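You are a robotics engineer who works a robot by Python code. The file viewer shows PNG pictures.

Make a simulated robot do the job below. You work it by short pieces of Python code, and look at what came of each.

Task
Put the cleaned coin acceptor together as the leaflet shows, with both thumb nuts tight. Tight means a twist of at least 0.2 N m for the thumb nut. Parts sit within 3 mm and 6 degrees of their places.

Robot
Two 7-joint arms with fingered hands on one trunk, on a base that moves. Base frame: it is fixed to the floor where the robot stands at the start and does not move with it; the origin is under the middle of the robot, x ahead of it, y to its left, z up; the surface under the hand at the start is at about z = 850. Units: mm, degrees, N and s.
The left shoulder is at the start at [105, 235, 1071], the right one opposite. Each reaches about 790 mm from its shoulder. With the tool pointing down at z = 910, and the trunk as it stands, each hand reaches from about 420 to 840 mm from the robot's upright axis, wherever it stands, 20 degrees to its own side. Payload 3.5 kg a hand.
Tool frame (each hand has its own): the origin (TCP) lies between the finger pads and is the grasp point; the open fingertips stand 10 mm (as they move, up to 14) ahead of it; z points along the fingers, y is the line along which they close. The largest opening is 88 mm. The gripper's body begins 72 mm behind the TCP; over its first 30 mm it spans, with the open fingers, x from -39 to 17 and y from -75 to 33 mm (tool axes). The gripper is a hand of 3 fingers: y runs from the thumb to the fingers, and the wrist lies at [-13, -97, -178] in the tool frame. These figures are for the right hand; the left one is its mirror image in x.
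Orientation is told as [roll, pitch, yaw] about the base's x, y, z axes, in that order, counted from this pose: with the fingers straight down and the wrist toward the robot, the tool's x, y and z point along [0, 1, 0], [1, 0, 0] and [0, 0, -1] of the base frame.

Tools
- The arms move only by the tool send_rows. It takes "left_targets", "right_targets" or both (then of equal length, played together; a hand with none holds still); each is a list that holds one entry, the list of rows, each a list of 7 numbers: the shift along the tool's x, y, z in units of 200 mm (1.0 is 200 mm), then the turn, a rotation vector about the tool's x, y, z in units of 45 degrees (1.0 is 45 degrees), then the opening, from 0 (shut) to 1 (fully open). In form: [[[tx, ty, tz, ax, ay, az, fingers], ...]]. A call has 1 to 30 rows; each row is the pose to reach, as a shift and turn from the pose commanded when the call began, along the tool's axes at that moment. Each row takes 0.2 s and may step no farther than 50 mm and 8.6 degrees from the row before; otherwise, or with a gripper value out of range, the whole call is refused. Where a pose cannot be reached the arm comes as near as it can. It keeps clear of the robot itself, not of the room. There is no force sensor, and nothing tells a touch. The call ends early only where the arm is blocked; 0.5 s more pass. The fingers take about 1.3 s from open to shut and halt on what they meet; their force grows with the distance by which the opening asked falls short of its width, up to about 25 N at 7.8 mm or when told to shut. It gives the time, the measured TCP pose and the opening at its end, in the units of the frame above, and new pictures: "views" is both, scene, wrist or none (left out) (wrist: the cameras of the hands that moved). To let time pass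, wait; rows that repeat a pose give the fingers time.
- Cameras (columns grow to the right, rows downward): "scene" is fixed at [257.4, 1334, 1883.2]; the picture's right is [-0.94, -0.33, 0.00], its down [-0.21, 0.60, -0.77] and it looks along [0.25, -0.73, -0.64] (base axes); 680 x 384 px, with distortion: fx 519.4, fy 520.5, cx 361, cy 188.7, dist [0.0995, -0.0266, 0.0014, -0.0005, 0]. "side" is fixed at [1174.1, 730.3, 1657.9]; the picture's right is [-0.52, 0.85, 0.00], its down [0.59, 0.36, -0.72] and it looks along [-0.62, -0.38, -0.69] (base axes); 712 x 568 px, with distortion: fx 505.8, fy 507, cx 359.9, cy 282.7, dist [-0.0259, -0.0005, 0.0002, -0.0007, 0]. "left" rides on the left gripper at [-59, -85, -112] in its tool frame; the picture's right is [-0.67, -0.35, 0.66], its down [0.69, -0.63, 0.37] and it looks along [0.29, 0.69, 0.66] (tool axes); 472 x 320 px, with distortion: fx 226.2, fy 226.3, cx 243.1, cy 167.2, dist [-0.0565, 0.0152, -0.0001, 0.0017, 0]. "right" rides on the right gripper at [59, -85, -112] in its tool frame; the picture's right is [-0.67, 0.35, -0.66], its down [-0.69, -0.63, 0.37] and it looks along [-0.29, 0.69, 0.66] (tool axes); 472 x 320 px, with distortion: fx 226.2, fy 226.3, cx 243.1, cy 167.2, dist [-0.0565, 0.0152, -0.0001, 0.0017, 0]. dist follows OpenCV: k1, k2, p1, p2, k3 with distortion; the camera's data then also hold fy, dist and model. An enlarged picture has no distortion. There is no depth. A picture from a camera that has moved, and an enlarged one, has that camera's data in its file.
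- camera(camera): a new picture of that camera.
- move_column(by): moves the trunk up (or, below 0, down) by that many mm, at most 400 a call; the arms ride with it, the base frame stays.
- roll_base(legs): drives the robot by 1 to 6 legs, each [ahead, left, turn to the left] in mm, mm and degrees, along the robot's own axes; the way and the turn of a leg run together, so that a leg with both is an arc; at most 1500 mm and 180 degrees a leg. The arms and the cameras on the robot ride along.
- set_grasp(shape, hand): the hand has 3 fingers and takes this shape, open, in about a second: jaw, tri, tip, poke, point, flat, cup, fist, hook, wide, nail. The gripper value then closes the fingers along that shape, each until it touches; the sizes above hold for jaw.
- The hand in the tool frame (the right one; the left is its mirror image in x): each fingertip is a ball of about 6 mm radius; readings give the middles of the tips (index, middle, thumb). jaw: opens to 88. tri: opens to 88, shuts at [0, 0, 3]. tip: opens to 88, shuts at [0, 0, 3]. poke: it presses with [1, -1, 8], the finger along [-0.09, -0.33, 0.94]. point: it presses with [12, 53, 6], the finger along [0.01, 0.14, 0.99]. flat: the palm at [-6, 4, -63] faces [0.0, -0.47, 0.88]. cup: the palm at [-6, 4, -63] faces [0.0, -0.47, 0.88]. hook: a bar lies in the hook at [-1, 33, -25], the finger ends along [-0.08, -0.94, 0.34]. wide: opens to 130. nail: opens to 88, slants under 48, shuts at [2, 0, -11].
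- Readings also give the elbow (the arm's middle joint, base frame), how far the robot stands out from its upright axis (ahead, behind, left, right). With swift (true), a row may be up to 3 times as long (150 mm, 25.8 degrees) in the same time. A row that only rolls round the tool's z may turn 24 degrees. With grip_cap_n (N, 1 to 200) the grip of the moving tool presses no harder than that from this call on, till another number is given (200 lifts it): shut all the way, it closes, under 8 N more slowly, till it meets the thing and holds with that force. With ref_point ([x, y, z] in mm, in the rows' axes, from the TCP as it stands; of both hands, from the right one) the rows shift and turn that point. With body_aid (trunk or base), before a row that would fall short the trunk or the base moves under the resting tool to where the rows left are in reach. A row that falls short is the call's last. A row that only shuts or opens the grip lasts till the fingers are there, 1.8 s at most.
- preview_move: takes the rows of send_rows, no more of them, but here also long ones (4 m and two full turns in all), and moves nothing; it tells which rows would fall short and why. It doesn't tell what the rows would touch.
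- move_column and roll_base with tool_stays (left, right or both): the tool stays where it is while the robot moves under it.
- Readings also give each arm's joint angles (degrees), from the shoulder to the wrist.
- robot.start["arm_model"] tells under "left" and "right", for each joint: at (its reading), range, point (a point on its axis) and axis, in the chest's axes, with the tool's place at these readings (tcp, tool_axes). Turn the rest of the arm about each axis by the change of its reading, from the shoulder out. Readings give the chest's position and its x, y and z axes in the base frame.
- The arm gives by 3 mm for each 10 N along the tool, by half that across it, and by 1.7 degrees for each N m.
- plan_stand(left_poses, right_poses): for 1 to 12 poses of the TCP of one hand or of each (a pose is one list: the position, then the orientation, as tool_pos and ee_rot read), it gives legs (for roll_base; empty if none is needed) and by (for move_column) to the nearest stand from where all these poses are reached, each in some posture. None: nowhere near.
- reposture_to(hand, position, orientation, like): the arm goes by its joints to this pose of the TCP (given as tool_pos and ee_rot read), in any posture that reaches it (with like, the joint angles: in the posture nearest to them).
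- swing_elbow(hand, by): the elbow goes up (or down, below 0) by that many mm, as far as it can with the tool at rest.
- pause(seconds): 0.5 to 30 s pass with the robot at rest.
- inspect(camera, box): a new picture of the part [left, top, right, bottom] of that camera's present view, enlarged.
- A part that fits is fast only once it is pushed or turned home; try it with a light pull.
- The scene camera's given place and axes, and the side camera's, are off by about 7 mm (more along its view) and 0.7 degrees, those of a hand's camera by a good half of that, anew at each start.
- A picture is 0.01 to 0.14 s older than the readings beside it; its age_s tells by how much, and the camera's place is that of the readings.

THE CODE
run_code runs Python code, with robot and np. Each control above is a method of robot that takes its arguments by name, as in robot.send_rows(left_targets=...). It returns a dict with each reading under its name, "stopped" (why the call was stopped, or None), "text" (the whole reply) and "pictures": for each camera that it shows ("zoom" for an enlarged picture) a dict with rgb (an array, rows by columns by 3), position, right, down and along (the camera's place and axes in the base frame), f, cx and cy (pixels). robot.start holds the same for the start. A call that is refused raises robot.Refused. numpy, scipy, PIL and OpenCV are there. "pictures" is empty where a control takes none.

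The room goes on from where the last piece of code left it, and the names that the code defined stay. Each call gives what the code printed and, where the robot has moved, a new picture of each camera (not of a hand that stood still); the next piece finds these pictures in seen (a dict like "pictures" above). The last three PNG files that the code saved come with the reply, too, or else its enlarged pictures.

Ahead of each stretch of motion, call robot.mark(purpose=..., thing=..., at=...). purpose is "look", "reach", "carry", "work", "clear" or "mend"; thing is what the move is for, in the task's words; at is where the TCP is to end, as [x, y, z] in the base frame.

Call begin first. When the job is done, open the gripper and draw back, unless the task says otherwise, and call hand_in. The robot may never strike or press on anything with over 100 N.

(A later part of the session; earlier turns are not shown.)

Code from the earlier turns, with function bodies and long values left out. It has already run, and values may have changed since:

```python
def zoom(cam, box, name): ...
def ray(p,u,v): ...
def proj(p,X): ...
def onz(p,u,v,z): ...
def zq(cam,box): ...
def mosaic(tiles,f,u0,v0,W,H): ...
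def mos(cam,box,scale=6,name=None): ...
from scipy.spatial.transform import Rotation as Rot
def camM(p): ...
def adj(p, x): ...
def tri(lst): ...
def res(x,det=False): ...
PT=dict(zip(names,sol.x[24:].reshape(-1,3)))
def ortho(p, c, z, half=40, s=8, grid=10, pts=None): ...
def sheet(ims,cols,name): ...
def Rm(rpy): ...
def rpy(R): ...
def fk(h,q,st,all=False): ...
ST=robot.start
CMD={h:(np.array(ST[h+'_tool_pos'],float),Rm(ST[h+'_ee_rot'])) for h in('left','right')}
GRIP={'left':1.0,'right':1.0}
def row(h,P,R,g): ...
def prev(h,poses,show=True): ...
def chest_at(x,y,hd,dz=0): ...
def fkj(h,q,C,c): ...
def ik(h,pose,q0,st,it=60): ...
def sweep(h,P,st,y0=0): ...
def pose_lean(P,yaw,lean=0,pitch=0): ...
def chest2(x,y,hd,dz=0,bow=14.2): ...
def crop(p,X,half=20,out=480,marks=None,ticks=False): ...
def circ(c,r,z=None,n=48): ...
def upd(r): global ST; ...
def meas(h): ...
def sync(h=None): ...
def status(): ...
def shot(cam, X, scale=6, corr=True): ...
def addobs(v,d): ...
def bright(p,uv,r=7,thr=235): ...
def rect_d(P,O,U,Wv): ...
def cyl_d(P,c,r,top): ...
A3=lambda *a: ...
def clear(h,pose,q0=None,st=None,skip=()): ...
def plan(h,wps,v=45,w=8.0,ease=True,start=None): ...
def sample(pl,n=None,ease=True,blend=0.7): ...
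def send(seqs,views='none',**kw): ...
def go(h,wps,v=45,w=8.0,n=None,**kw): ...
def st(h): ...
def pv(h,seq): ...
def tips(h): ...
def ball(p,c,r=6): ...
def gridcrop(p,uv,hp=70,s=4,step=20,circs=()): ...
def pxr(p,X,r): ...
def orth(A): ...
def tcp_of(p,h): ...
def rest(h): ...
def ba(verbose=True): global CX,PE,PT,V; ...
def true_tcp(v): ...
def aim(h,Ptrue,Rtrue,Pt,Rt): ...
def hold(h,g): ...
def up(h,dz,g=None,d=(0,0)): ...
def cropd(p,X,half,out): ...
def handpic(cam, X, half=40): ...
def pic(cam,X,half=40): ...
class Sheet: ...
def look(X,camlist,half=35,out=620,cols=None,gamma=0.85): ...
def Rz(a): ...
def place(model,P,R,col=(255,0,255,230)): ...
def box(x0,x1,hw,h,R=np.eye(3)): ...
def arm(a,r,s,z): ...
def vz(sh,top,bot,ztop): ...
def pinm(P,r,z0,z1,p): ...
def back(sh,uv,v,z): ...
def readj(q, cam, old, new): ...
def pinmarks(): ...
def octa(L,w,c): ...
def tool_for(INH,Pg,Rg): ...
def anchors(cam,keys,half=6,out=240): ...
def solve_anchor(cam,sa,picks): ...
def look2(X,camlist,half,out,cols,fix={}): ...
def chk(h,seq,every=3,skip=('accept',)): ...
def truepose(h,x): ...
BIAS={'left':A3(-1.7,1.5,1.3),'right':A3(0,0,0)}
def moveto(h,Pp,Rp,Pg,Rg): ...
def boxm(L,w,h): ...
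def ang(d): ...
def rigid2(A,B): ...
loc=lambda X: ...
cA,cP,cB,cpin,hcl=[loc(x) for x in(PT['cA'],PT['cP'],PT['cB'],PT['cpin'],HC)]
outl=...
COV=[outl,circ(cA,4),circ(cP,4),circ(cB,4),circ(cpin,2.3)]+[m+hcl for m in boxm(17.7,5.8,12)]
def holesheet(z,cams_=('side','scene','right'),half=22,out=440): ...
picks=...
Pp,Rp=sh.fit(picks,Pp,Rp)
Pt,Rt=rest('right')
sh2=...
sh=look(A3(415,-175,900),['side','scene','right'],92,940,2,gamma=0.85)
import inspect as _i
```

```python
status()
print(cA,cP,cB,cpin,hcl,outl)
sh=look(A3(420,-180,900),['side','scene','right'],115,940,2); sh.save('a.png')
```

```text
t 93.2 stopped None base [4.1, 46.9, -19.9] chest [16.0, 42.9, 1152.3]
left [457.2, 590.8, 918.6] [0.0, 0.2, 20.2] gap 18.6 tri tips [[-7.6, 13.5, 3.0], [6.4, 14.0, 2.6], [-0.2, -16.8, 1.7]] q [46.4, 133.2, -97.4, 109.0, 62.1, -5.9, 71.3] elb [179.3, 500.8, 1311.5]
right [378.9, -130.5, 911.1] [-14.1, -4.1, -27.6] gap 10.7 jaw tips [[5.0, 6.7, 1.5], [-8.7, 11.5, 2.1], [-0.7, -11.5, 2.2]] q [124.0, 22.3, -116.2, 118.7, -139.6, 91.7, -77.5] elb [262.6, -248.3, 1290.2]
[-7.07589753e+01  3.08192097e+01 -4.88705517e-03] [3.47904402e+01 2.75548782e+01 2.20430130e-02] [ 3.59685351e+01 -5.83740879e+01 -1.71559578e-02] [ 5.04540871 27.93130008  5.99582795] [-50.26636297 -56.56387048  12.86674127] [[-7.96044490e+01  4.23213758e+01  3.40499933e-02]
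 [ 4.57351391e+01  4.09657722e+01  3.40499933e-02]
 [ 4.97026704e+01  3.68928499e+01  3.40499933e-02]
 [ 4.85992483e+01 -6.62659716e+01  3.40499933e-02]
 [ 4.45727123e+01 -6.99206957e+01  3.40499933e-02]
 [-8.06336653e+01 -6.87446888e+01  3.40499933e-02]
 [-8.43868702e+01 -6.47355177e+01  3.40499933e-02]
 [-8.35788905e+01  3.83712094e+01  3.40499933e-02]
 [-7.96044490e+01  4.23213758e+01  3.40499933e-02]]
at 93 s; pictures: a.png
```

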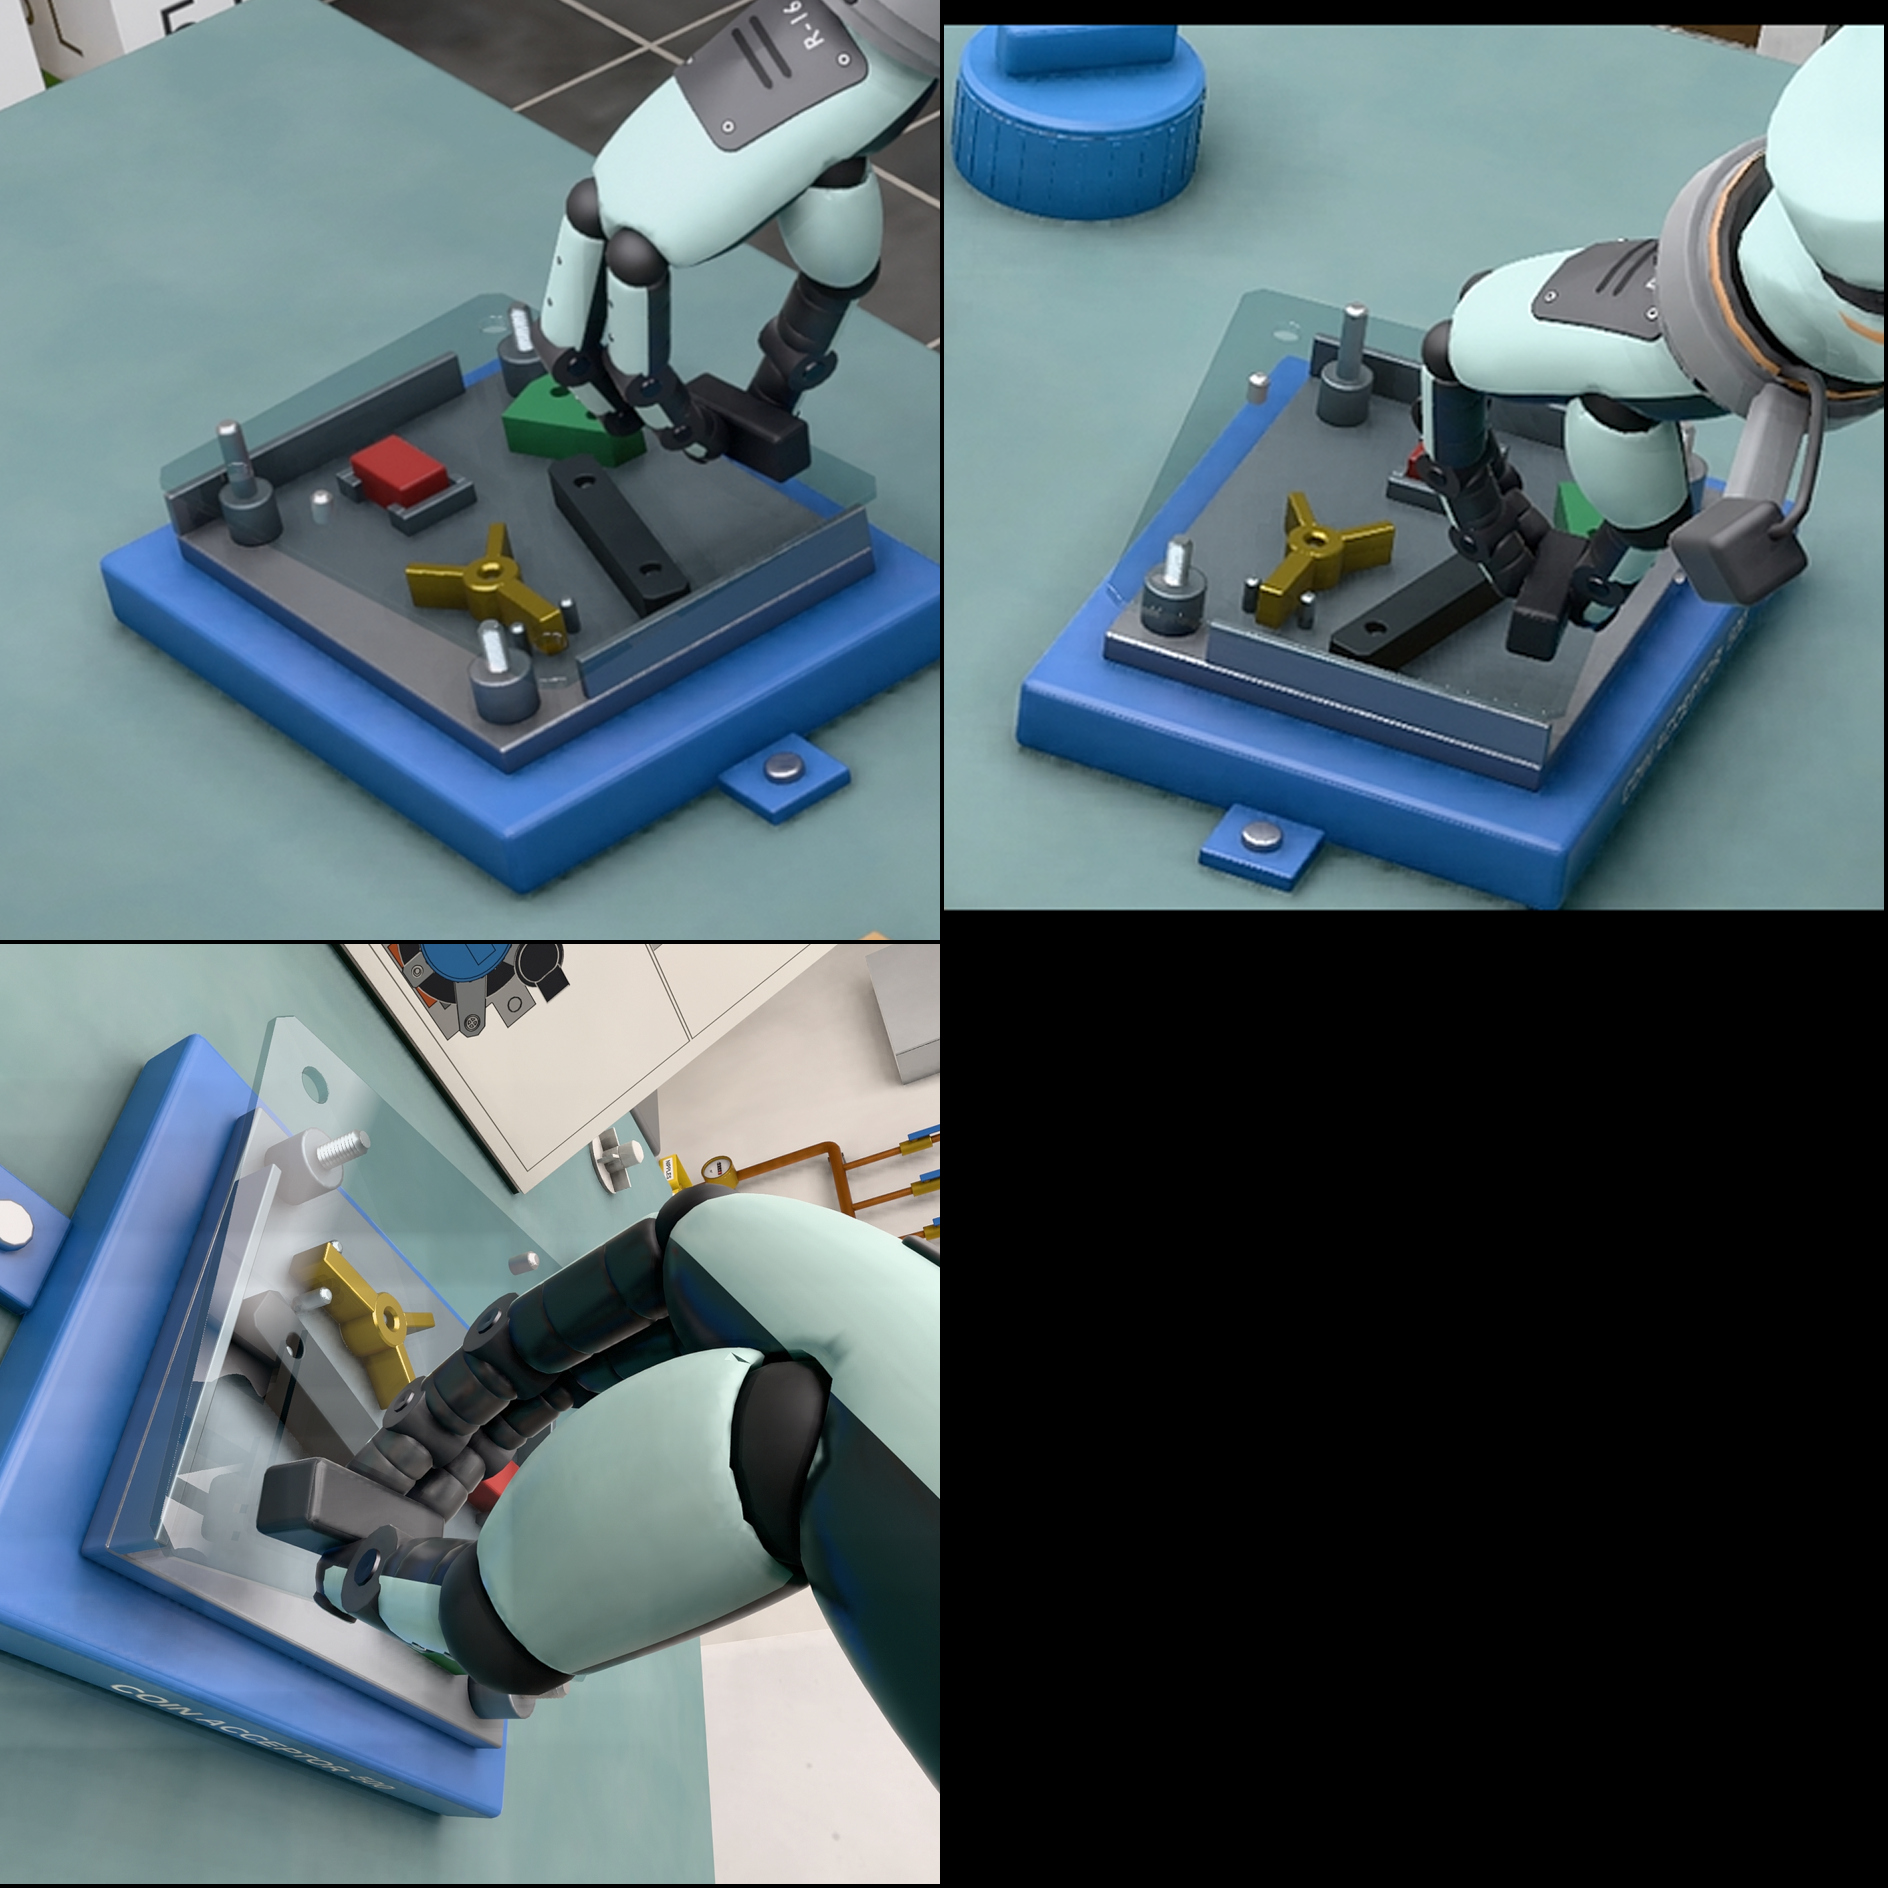

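```python
Pc,Rc=sh.fit([(cB,(495,323)),(cP,(238,472)),(cpin,(321,497)),(cP,(1287,331)),(cpin,(1258,378)),(cA,(315,1084)),(cpin,(531,1260))],A3(430,-180,905),Rz(-100))
sh.save('a.png',place(COV,Pc,Rc))
for n,m in [('A',cA),('P',cP),('B',cB),('h',hcl),('pin',cpin)]: print(n,(Pc+Rc@m).round(1))
print((Pc+np.array(outl)@Rc.T).round(1))
for k in ['studA','studB','post']: print(k,(Rc.T@(PT[k]-Pc)).round(1))
```

```text
fit [ 433.99 -178.96  907.36] rpy [  3.1  -3.1 -92.3] res mm [0.1, 0.2, 0.3, 0.5, 0.1, 0.0, 0.8]
A [ 467.6 -109.5  905.2]
P [ 460.1 -214.7  910.7]
B [ 374.3 -212.6  906.1]
h [ 378.9 -125.9  914.5]
pin [ 461.3 -184.7  915.1]
[[ 479.5 -101.1  905.4]
 [ 473.  -226.1  912. ]
 [ 468.8 -229.9  912. ]
 [ 365.9 -224.9  906.4]
 [ 362.4 -220.8  906. ]
 [ 368.7  -95.9  899.4]
 [ 372.8  -92.3  899.4]
 [ 475.7  -97.   905. ]
 [ 479.5 -101.1  905.4]]
studA [-51.8  31.   -4.3]
studB [ 42.  -71.8  -3.8]
post [52.7 14.  -1.4]
at 93 s; pictures: a.png
```

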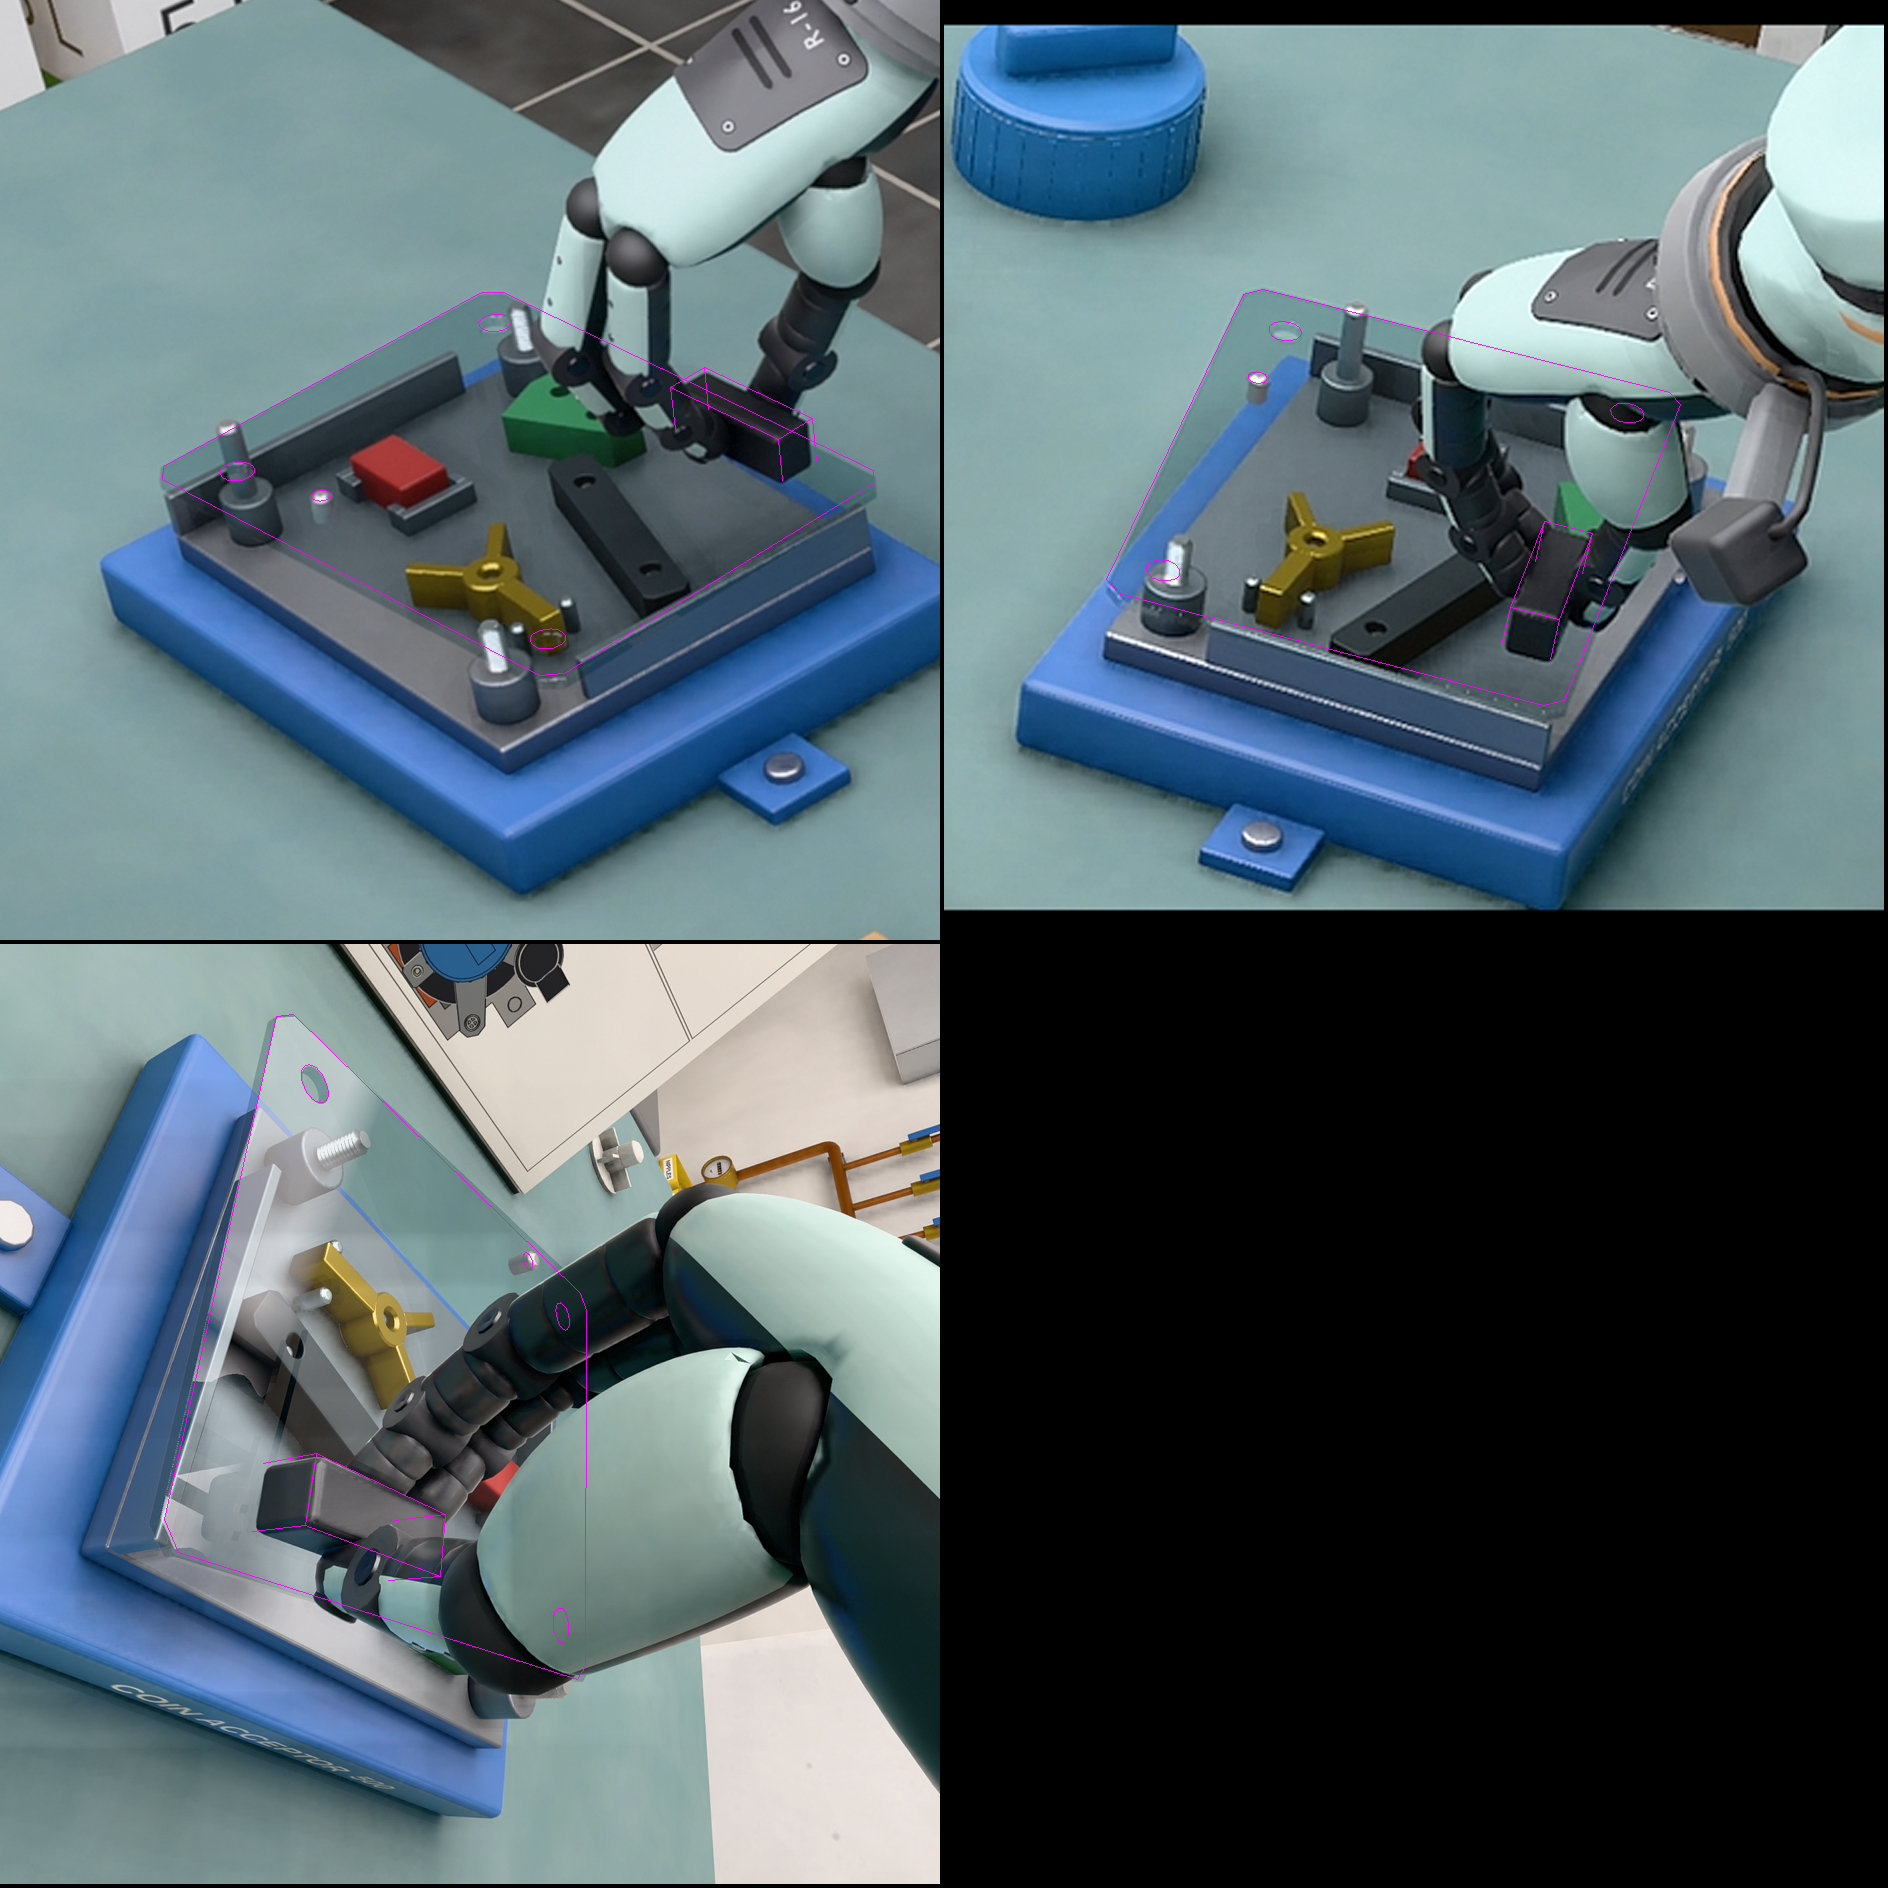

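```python
print(rpy(CMD['right'][1]), ST['right_ee_rot'] if 'right_ee_rot' in ST else None)
XA=Pc+Rc@cA
cr=[cropd(pic('right',(XA+PT['studA'])/2,22),(XA+PT['studA'])/2,22,620)]
for c,k in [('side','studB'),('side','post'),('scene','post'),('side','studA')]:
    cr.append(cropd(pic(c,PT[k],20),PT[k],20,620))
Xc=Pc+Rc@A3(-80,-62,0)
cr.append(cropd(pic('right',Xc,25),Xc,25,620))
s2=Sheet(cr,3,0.85)
s2.save('a.png',place(COV,Pc,Rc)+place(COV,Pc-Rc[:,2]*2.8,Rc,(0,255,255,160))+[PT['studA'],PT['studB'],PT['post']])
s2.save('b.png')
```

```text
[-13.679383    -4.05359741 -28.12011161] [-14.1, -4.1, -27.6]
at 93 s; pictures: a.png, b.png
```

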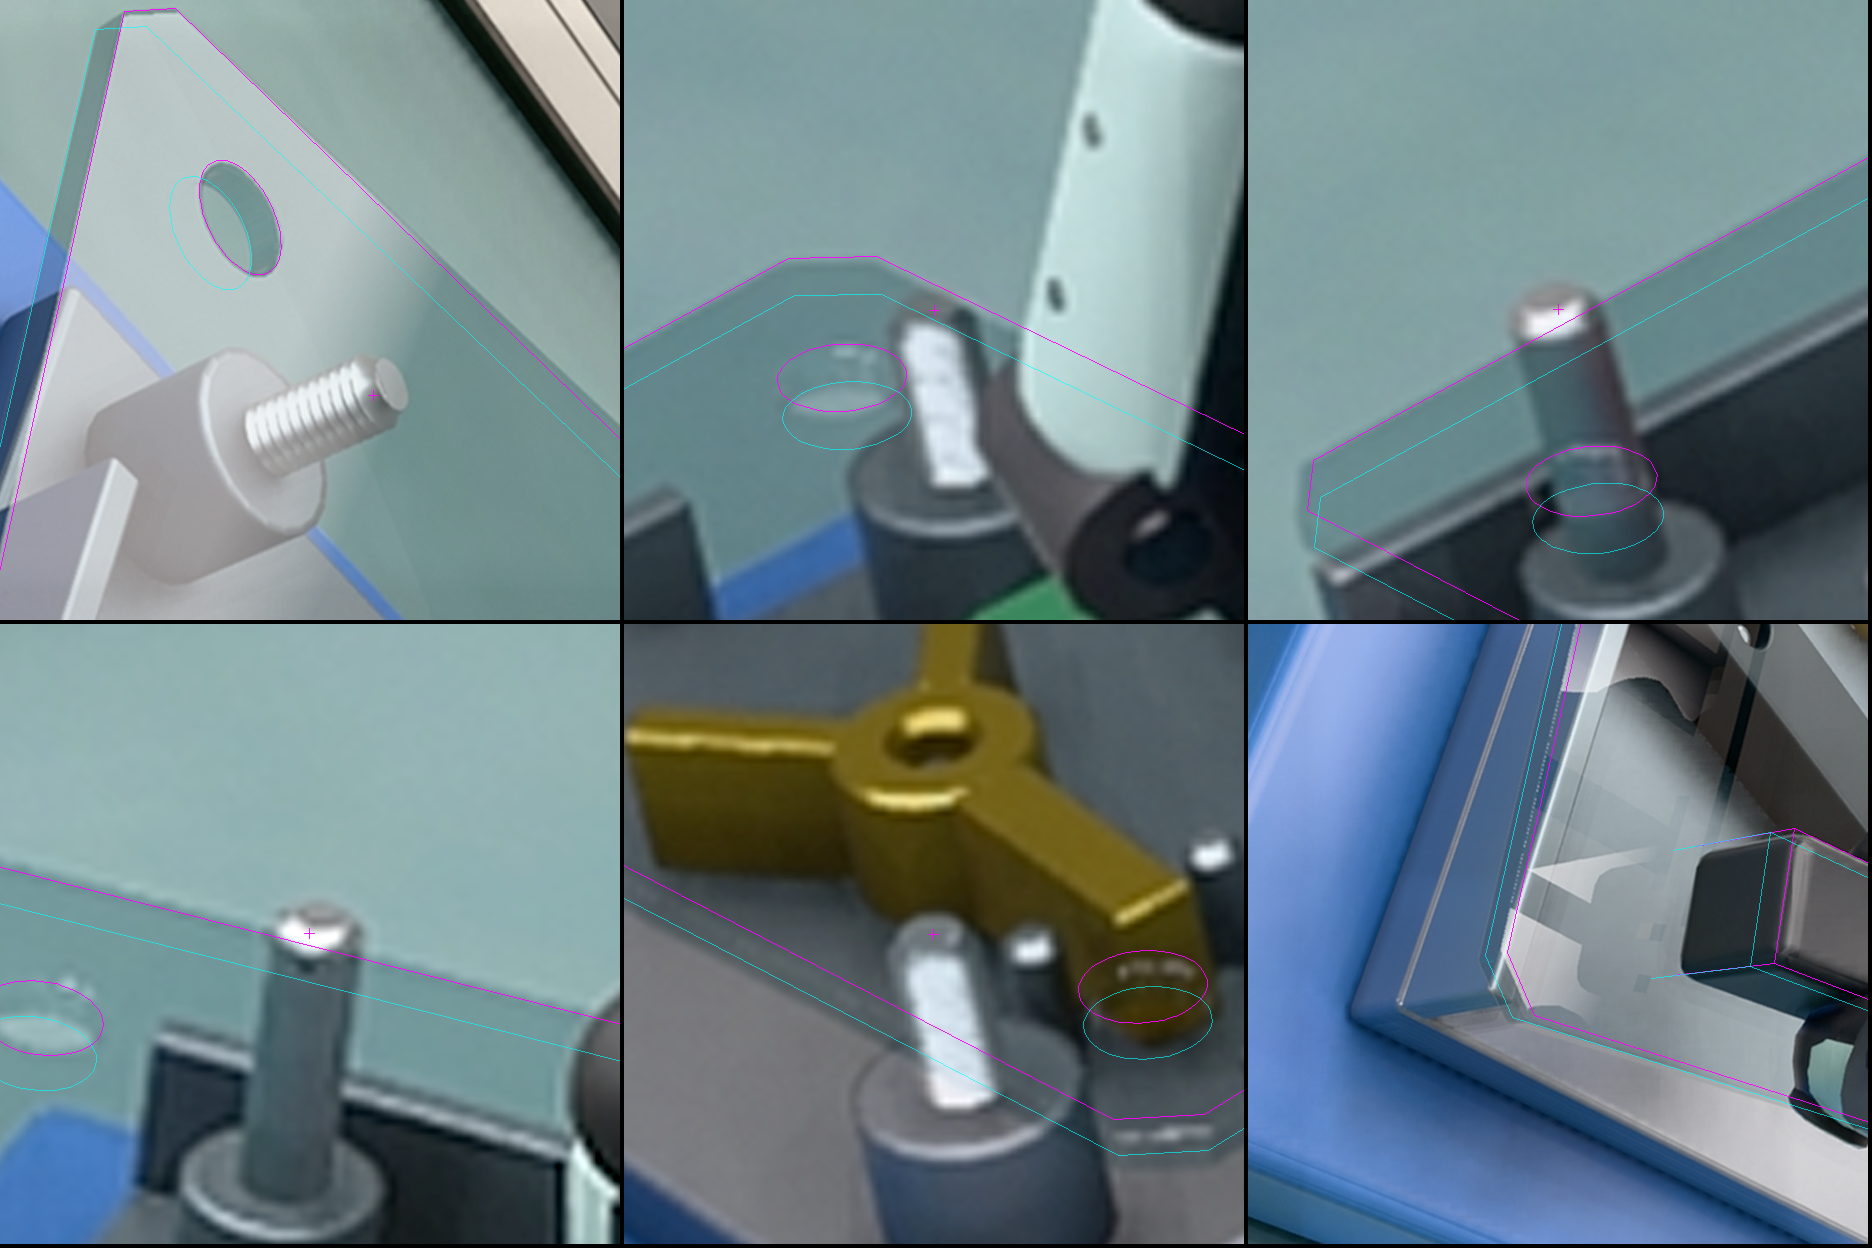

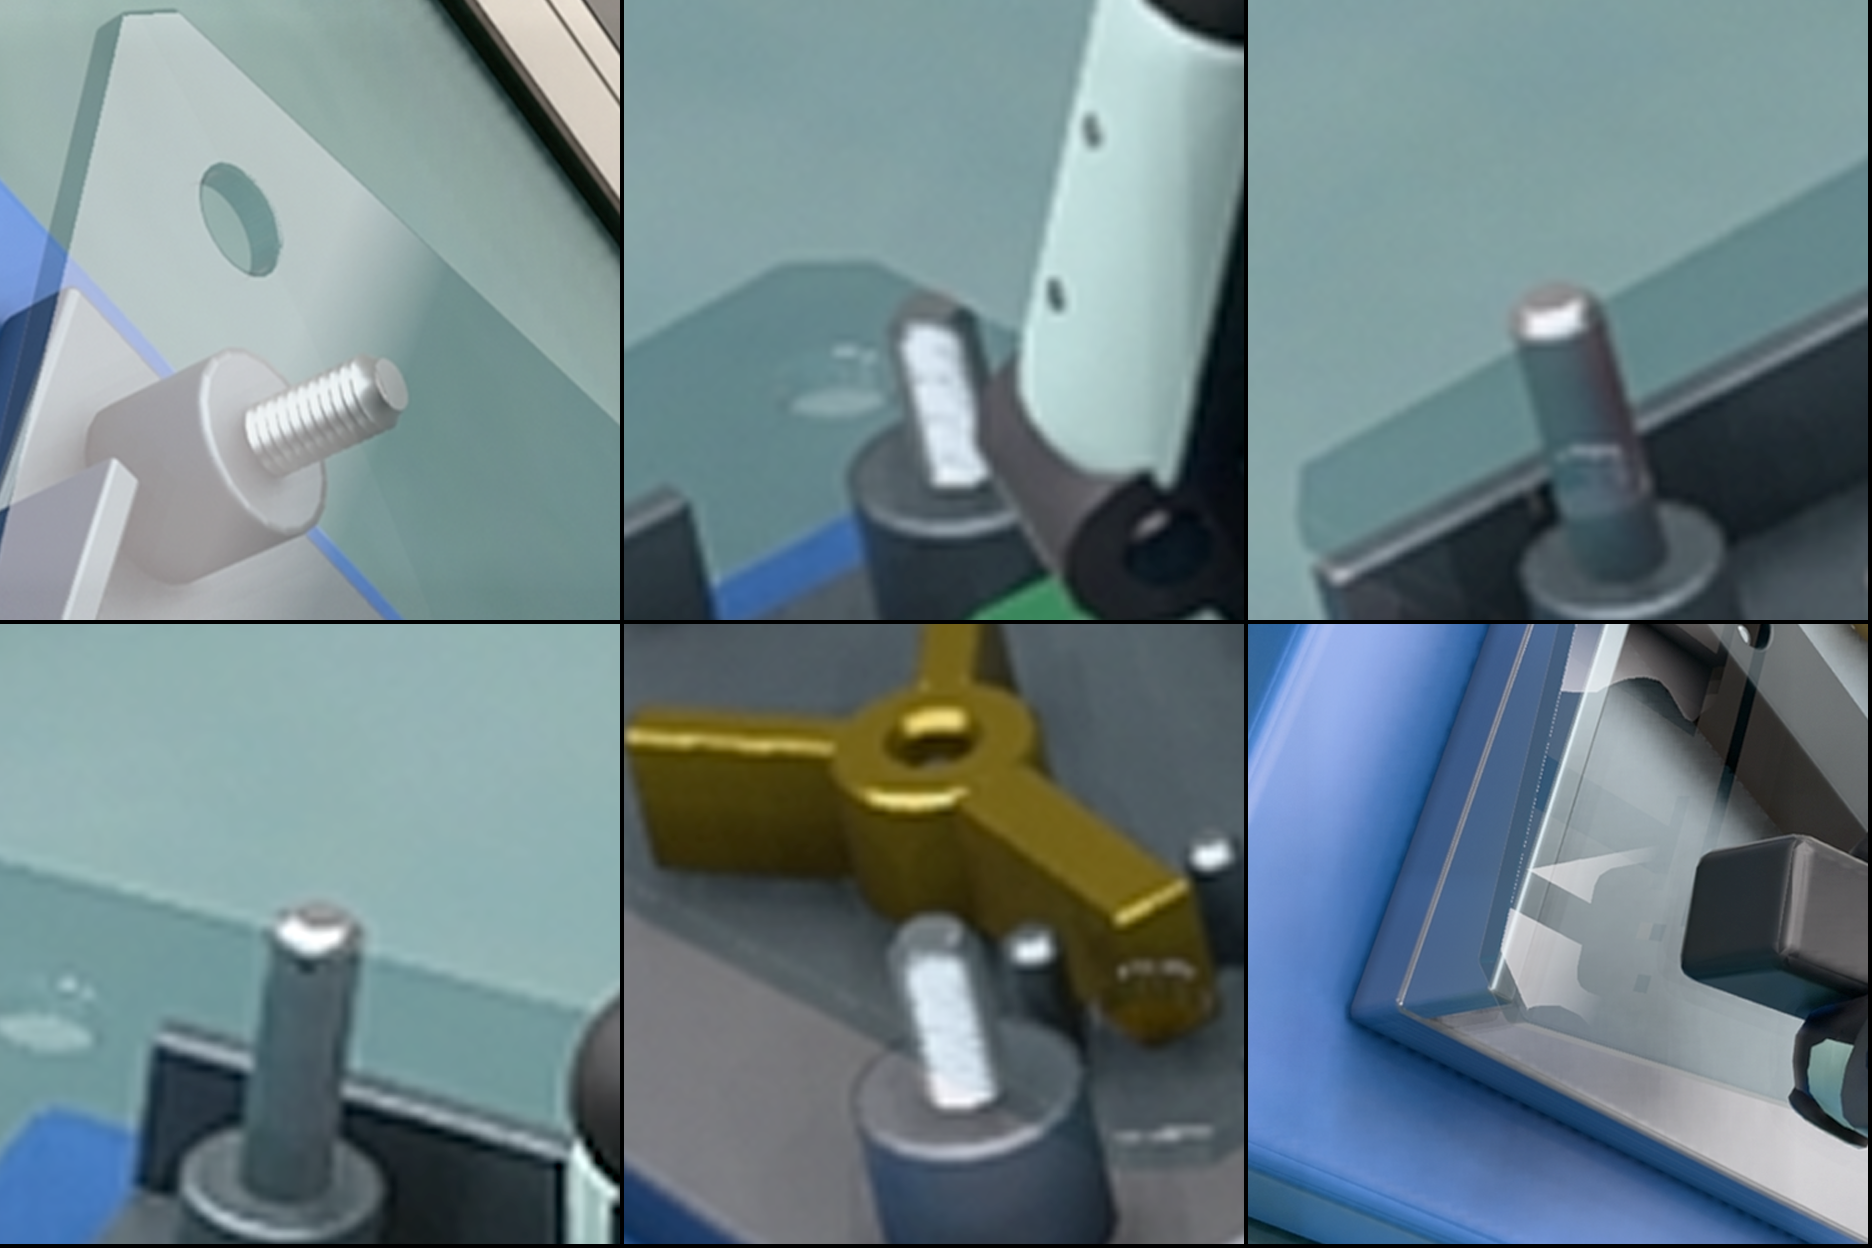

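```python
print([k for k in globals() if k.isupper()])
print(sh.onz(866,507,889.8), sh.onz(578,664,889.8), sh.onz(1551,727,889.8), sh.onz(1210,624,889.8))
sa=Sheet(anchors('right',['studA','stop2','rail1','tab'],8,400),4,0.85); sa.save('a.png',[PT[k] for k in ['studA','stop2','rail1','tab']])
```

```text
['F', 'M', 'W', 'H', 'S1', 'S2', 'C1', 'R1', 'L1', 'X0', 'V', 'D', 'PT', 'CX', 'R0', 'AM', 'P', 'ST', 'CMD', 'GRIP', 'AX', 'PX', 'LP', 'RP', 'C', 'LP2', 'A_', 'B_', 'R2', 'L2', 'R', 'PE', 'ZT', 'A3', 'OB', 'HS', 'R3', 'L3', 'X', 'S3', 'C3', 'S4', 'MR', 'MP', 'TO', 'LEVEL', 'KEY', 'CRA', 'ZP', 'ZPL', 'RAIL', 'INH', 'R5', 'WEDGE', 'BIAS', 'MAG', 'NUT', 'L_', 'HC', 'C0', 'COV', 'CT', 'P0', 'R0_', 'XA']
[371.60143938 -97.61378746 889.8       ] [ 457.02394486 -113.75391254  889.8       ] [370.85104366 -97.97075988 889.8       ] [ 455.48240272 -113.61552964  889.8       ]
at 93 s; pictures: a.png
```

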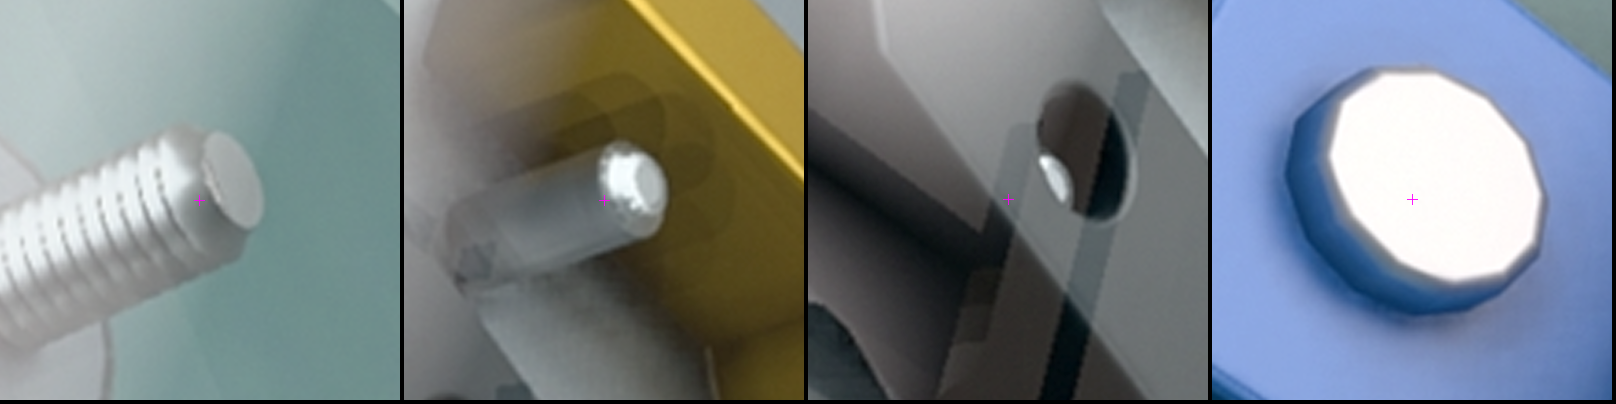

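```python
xa=solve_anchor('right',sa,{'studA':(233,180),'stop2':(646,183),'rail1':(1056,178),'tab':(1436,175)})
sh.c[2]=adj(sh.c[2],xa)
Pc,Rc=sh.fit([(cB,(495,324)),(cP,(238,474)),(cpin,(321,497)),(cP,(1287,330)),(cpin,(1258,378)),(cA,(315,1084)),(cpin,(531,1260)),(cA,(551,642))],Pc,Rc)
for k in ['studA','studB','post']: print(k,(Rc.T@(PT[k]-Pc)).round(1))
WE=A3(371.2,-97.8,889.8); print('wall end',(Rc.T@(WE-Pc)).round(1))
print(truepose('right',xa), CMD['right'][0])
ab=PT['studA']-PT['studB']; ab[2]=0; ab/=np.linalg.norm(ab); nb=np.cross(ab,[0,0,1.]); print(ab,nb)
for k,X_ in [('post',PT['post']),('wall',WE),('handle',Pc+Rc@hcl)]: print(k,(X_-PT['studA'])@nb)
print('tilt',np.degrees(np.arcsin(-Rc[:,2]@nb)),np.degrees(np.arcsin(Rc[:,2]@ab)))
```

```text
right anchor [-1.63  1.01  1.04] [0.08 0.   0.04] res [0.23, -0.16, -0.15, -0.1, -0.43, 0.15, 0.19, 0.13]
fit [ 433.71 -179.2   906.59] rpy [  3.3  -3.8 -92.1] res mm [0.1, 0.5, 0.4, 0.6, 0.5, 0.4, 0.5, 0.2]
studA [-51.9  31.5  -3. ]
studB [ 41.4 -71.7  -3.2]
post [52.5 14.1 -1.3]
wall end [-80.  -66.   -7.8]
(array([ 380.44681421, -130.8859257 ,  909.71869088]), array([[ 0.46528633,  0.88377174, -0.04955954],
       [ 0.85182766, -0.46228268, -0.24634196],
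       [-0.24062058,  0.07240335, -0.96791502]])) [ 378.53165661 -132.31789347  907.6118026 ]
[0.7646738  0.64441756 0.        ] [ 0.64441756 -0.7646738   0.        ]
post 65.37667374317026
wall -85.48065012235853
handle -59.0125929833996
tilt 4.9995406799307265 0.07146387187418507
at 93 s; pictures: none, as the robot has not moved
```

```python
Ph,Rh=truepose('right',xa)
dR=Rot.from_rotvec(-ab*np.radians(4.0)).as_matrix()
Rg=dR@Rc
if np.degrees(np.arcsin(-Rg[:,2]@nb))<5: 
    dR=dR.T; Rg=dR@Rc
Pg=PT['studA']+dR@(Pc-PT['studA'])+[-3,0.5,0]
g=(Rg.T@(WE-Pg))[2]+3.0; Pg[2]+=g+0.2
print('tilt',np.degrees(np.arcsin(-Rg[:,2]@nb)))
for k in ['studA','studB','post']: print(k,(Rg.T@(PT[k]-Pg)).round(1))
print('wall',(Rg.T@(WE-Pg)).round(1))
Pt=Pg+dR@(Ph-Pc)-BIAS['right']; Rt=dR@CMD['right'][1]
print(Pt.round(1),rpy(Rt).round(1))
seq=sample(plan('right',[(list(Pt)+list(rpy(Rt)),0)],v=2,w=1.5),4)
pv('right',seq)
robot.mark(purpose='mend',thing='cover',at=[float(x) for x in Pt])
send({'right':seq}); st('right')
sh=look(A3(420,-180,900),['side','scene','right'],90,940,2); sh.save('a.png',place(COV,Pg,Rg))
```

```text
tilt 8.99953752027395
studA [-51.7  34.4  -4.4]
studB [ 41.6 -68.8  -4.7]
post [52.7 17.  -7.3]
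wall [-79.8 -63.2  -3.2]
[ 375.9 -130.6  906.4] [-15.2  -7.8 -28. ]
right 4 every row is in reach
right t 94.5 [376.8, -130.2, 907.5] [-15.6, -7.9, -28.2] gap 5.8 meas-cmd [0.9 0.4 1.1] tips [[10.2, 10.8, 3.8], [-9.4, 3.6, 0.0], [13.9, -5.3, -0.3]] q [125, 18, -118, 119, -141, 95, -75] elb [269.9, -227.4, 1289.3]
at 94 s; pictures: scene, right, side, a.png
```

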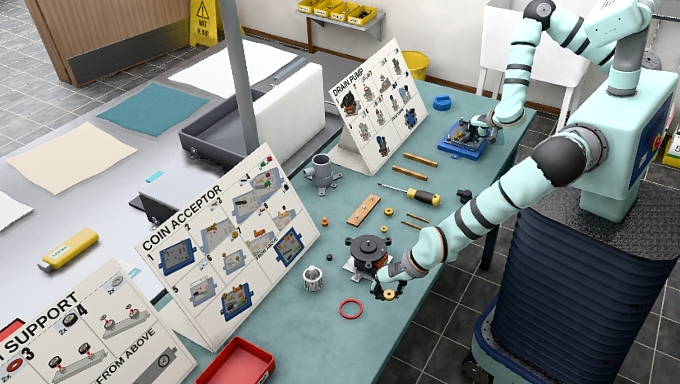

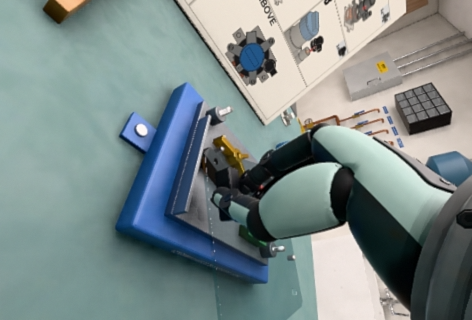

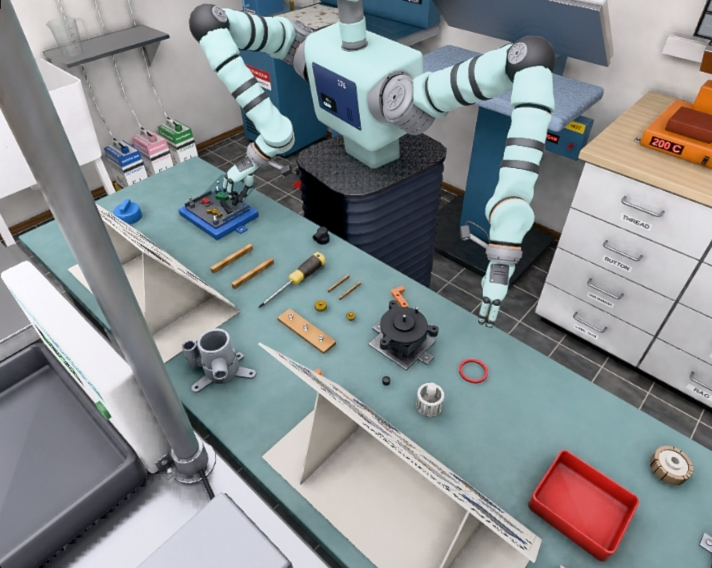

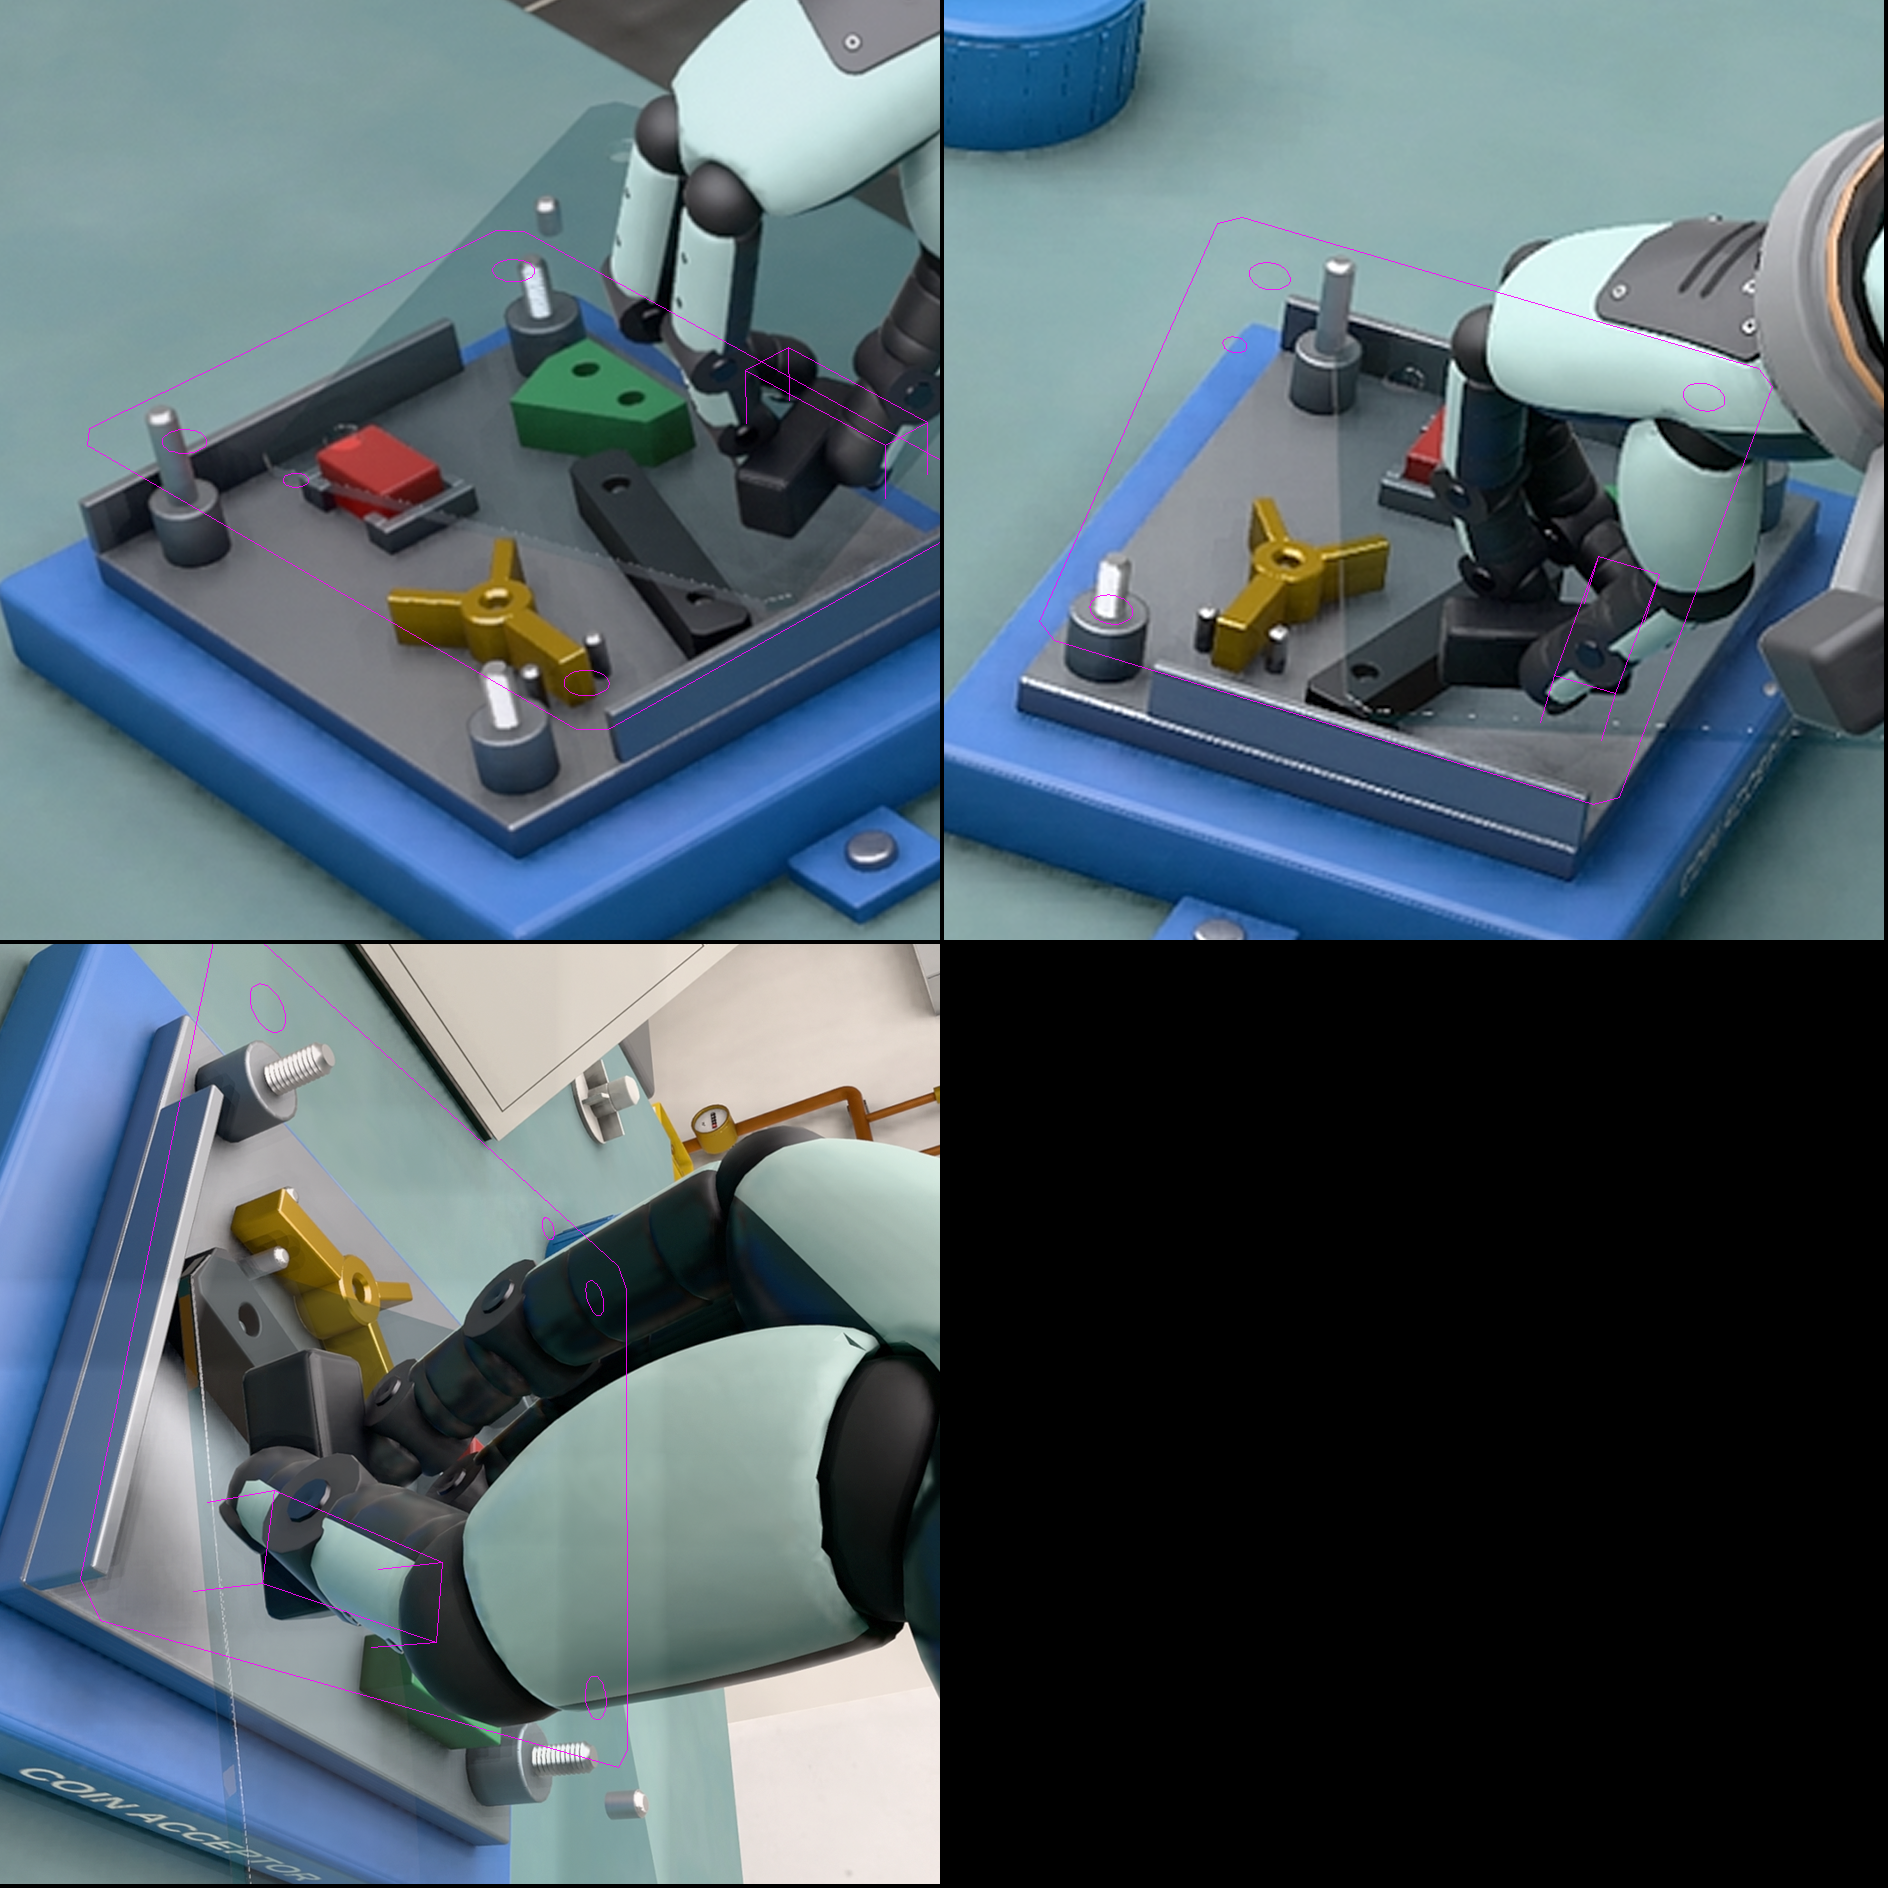

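```python
sh=look(A3(360,-180,900),['side','scene','right'],130,940,2); sh.save('a.png')
```

```text
at 94 s; pictures: a.png
```

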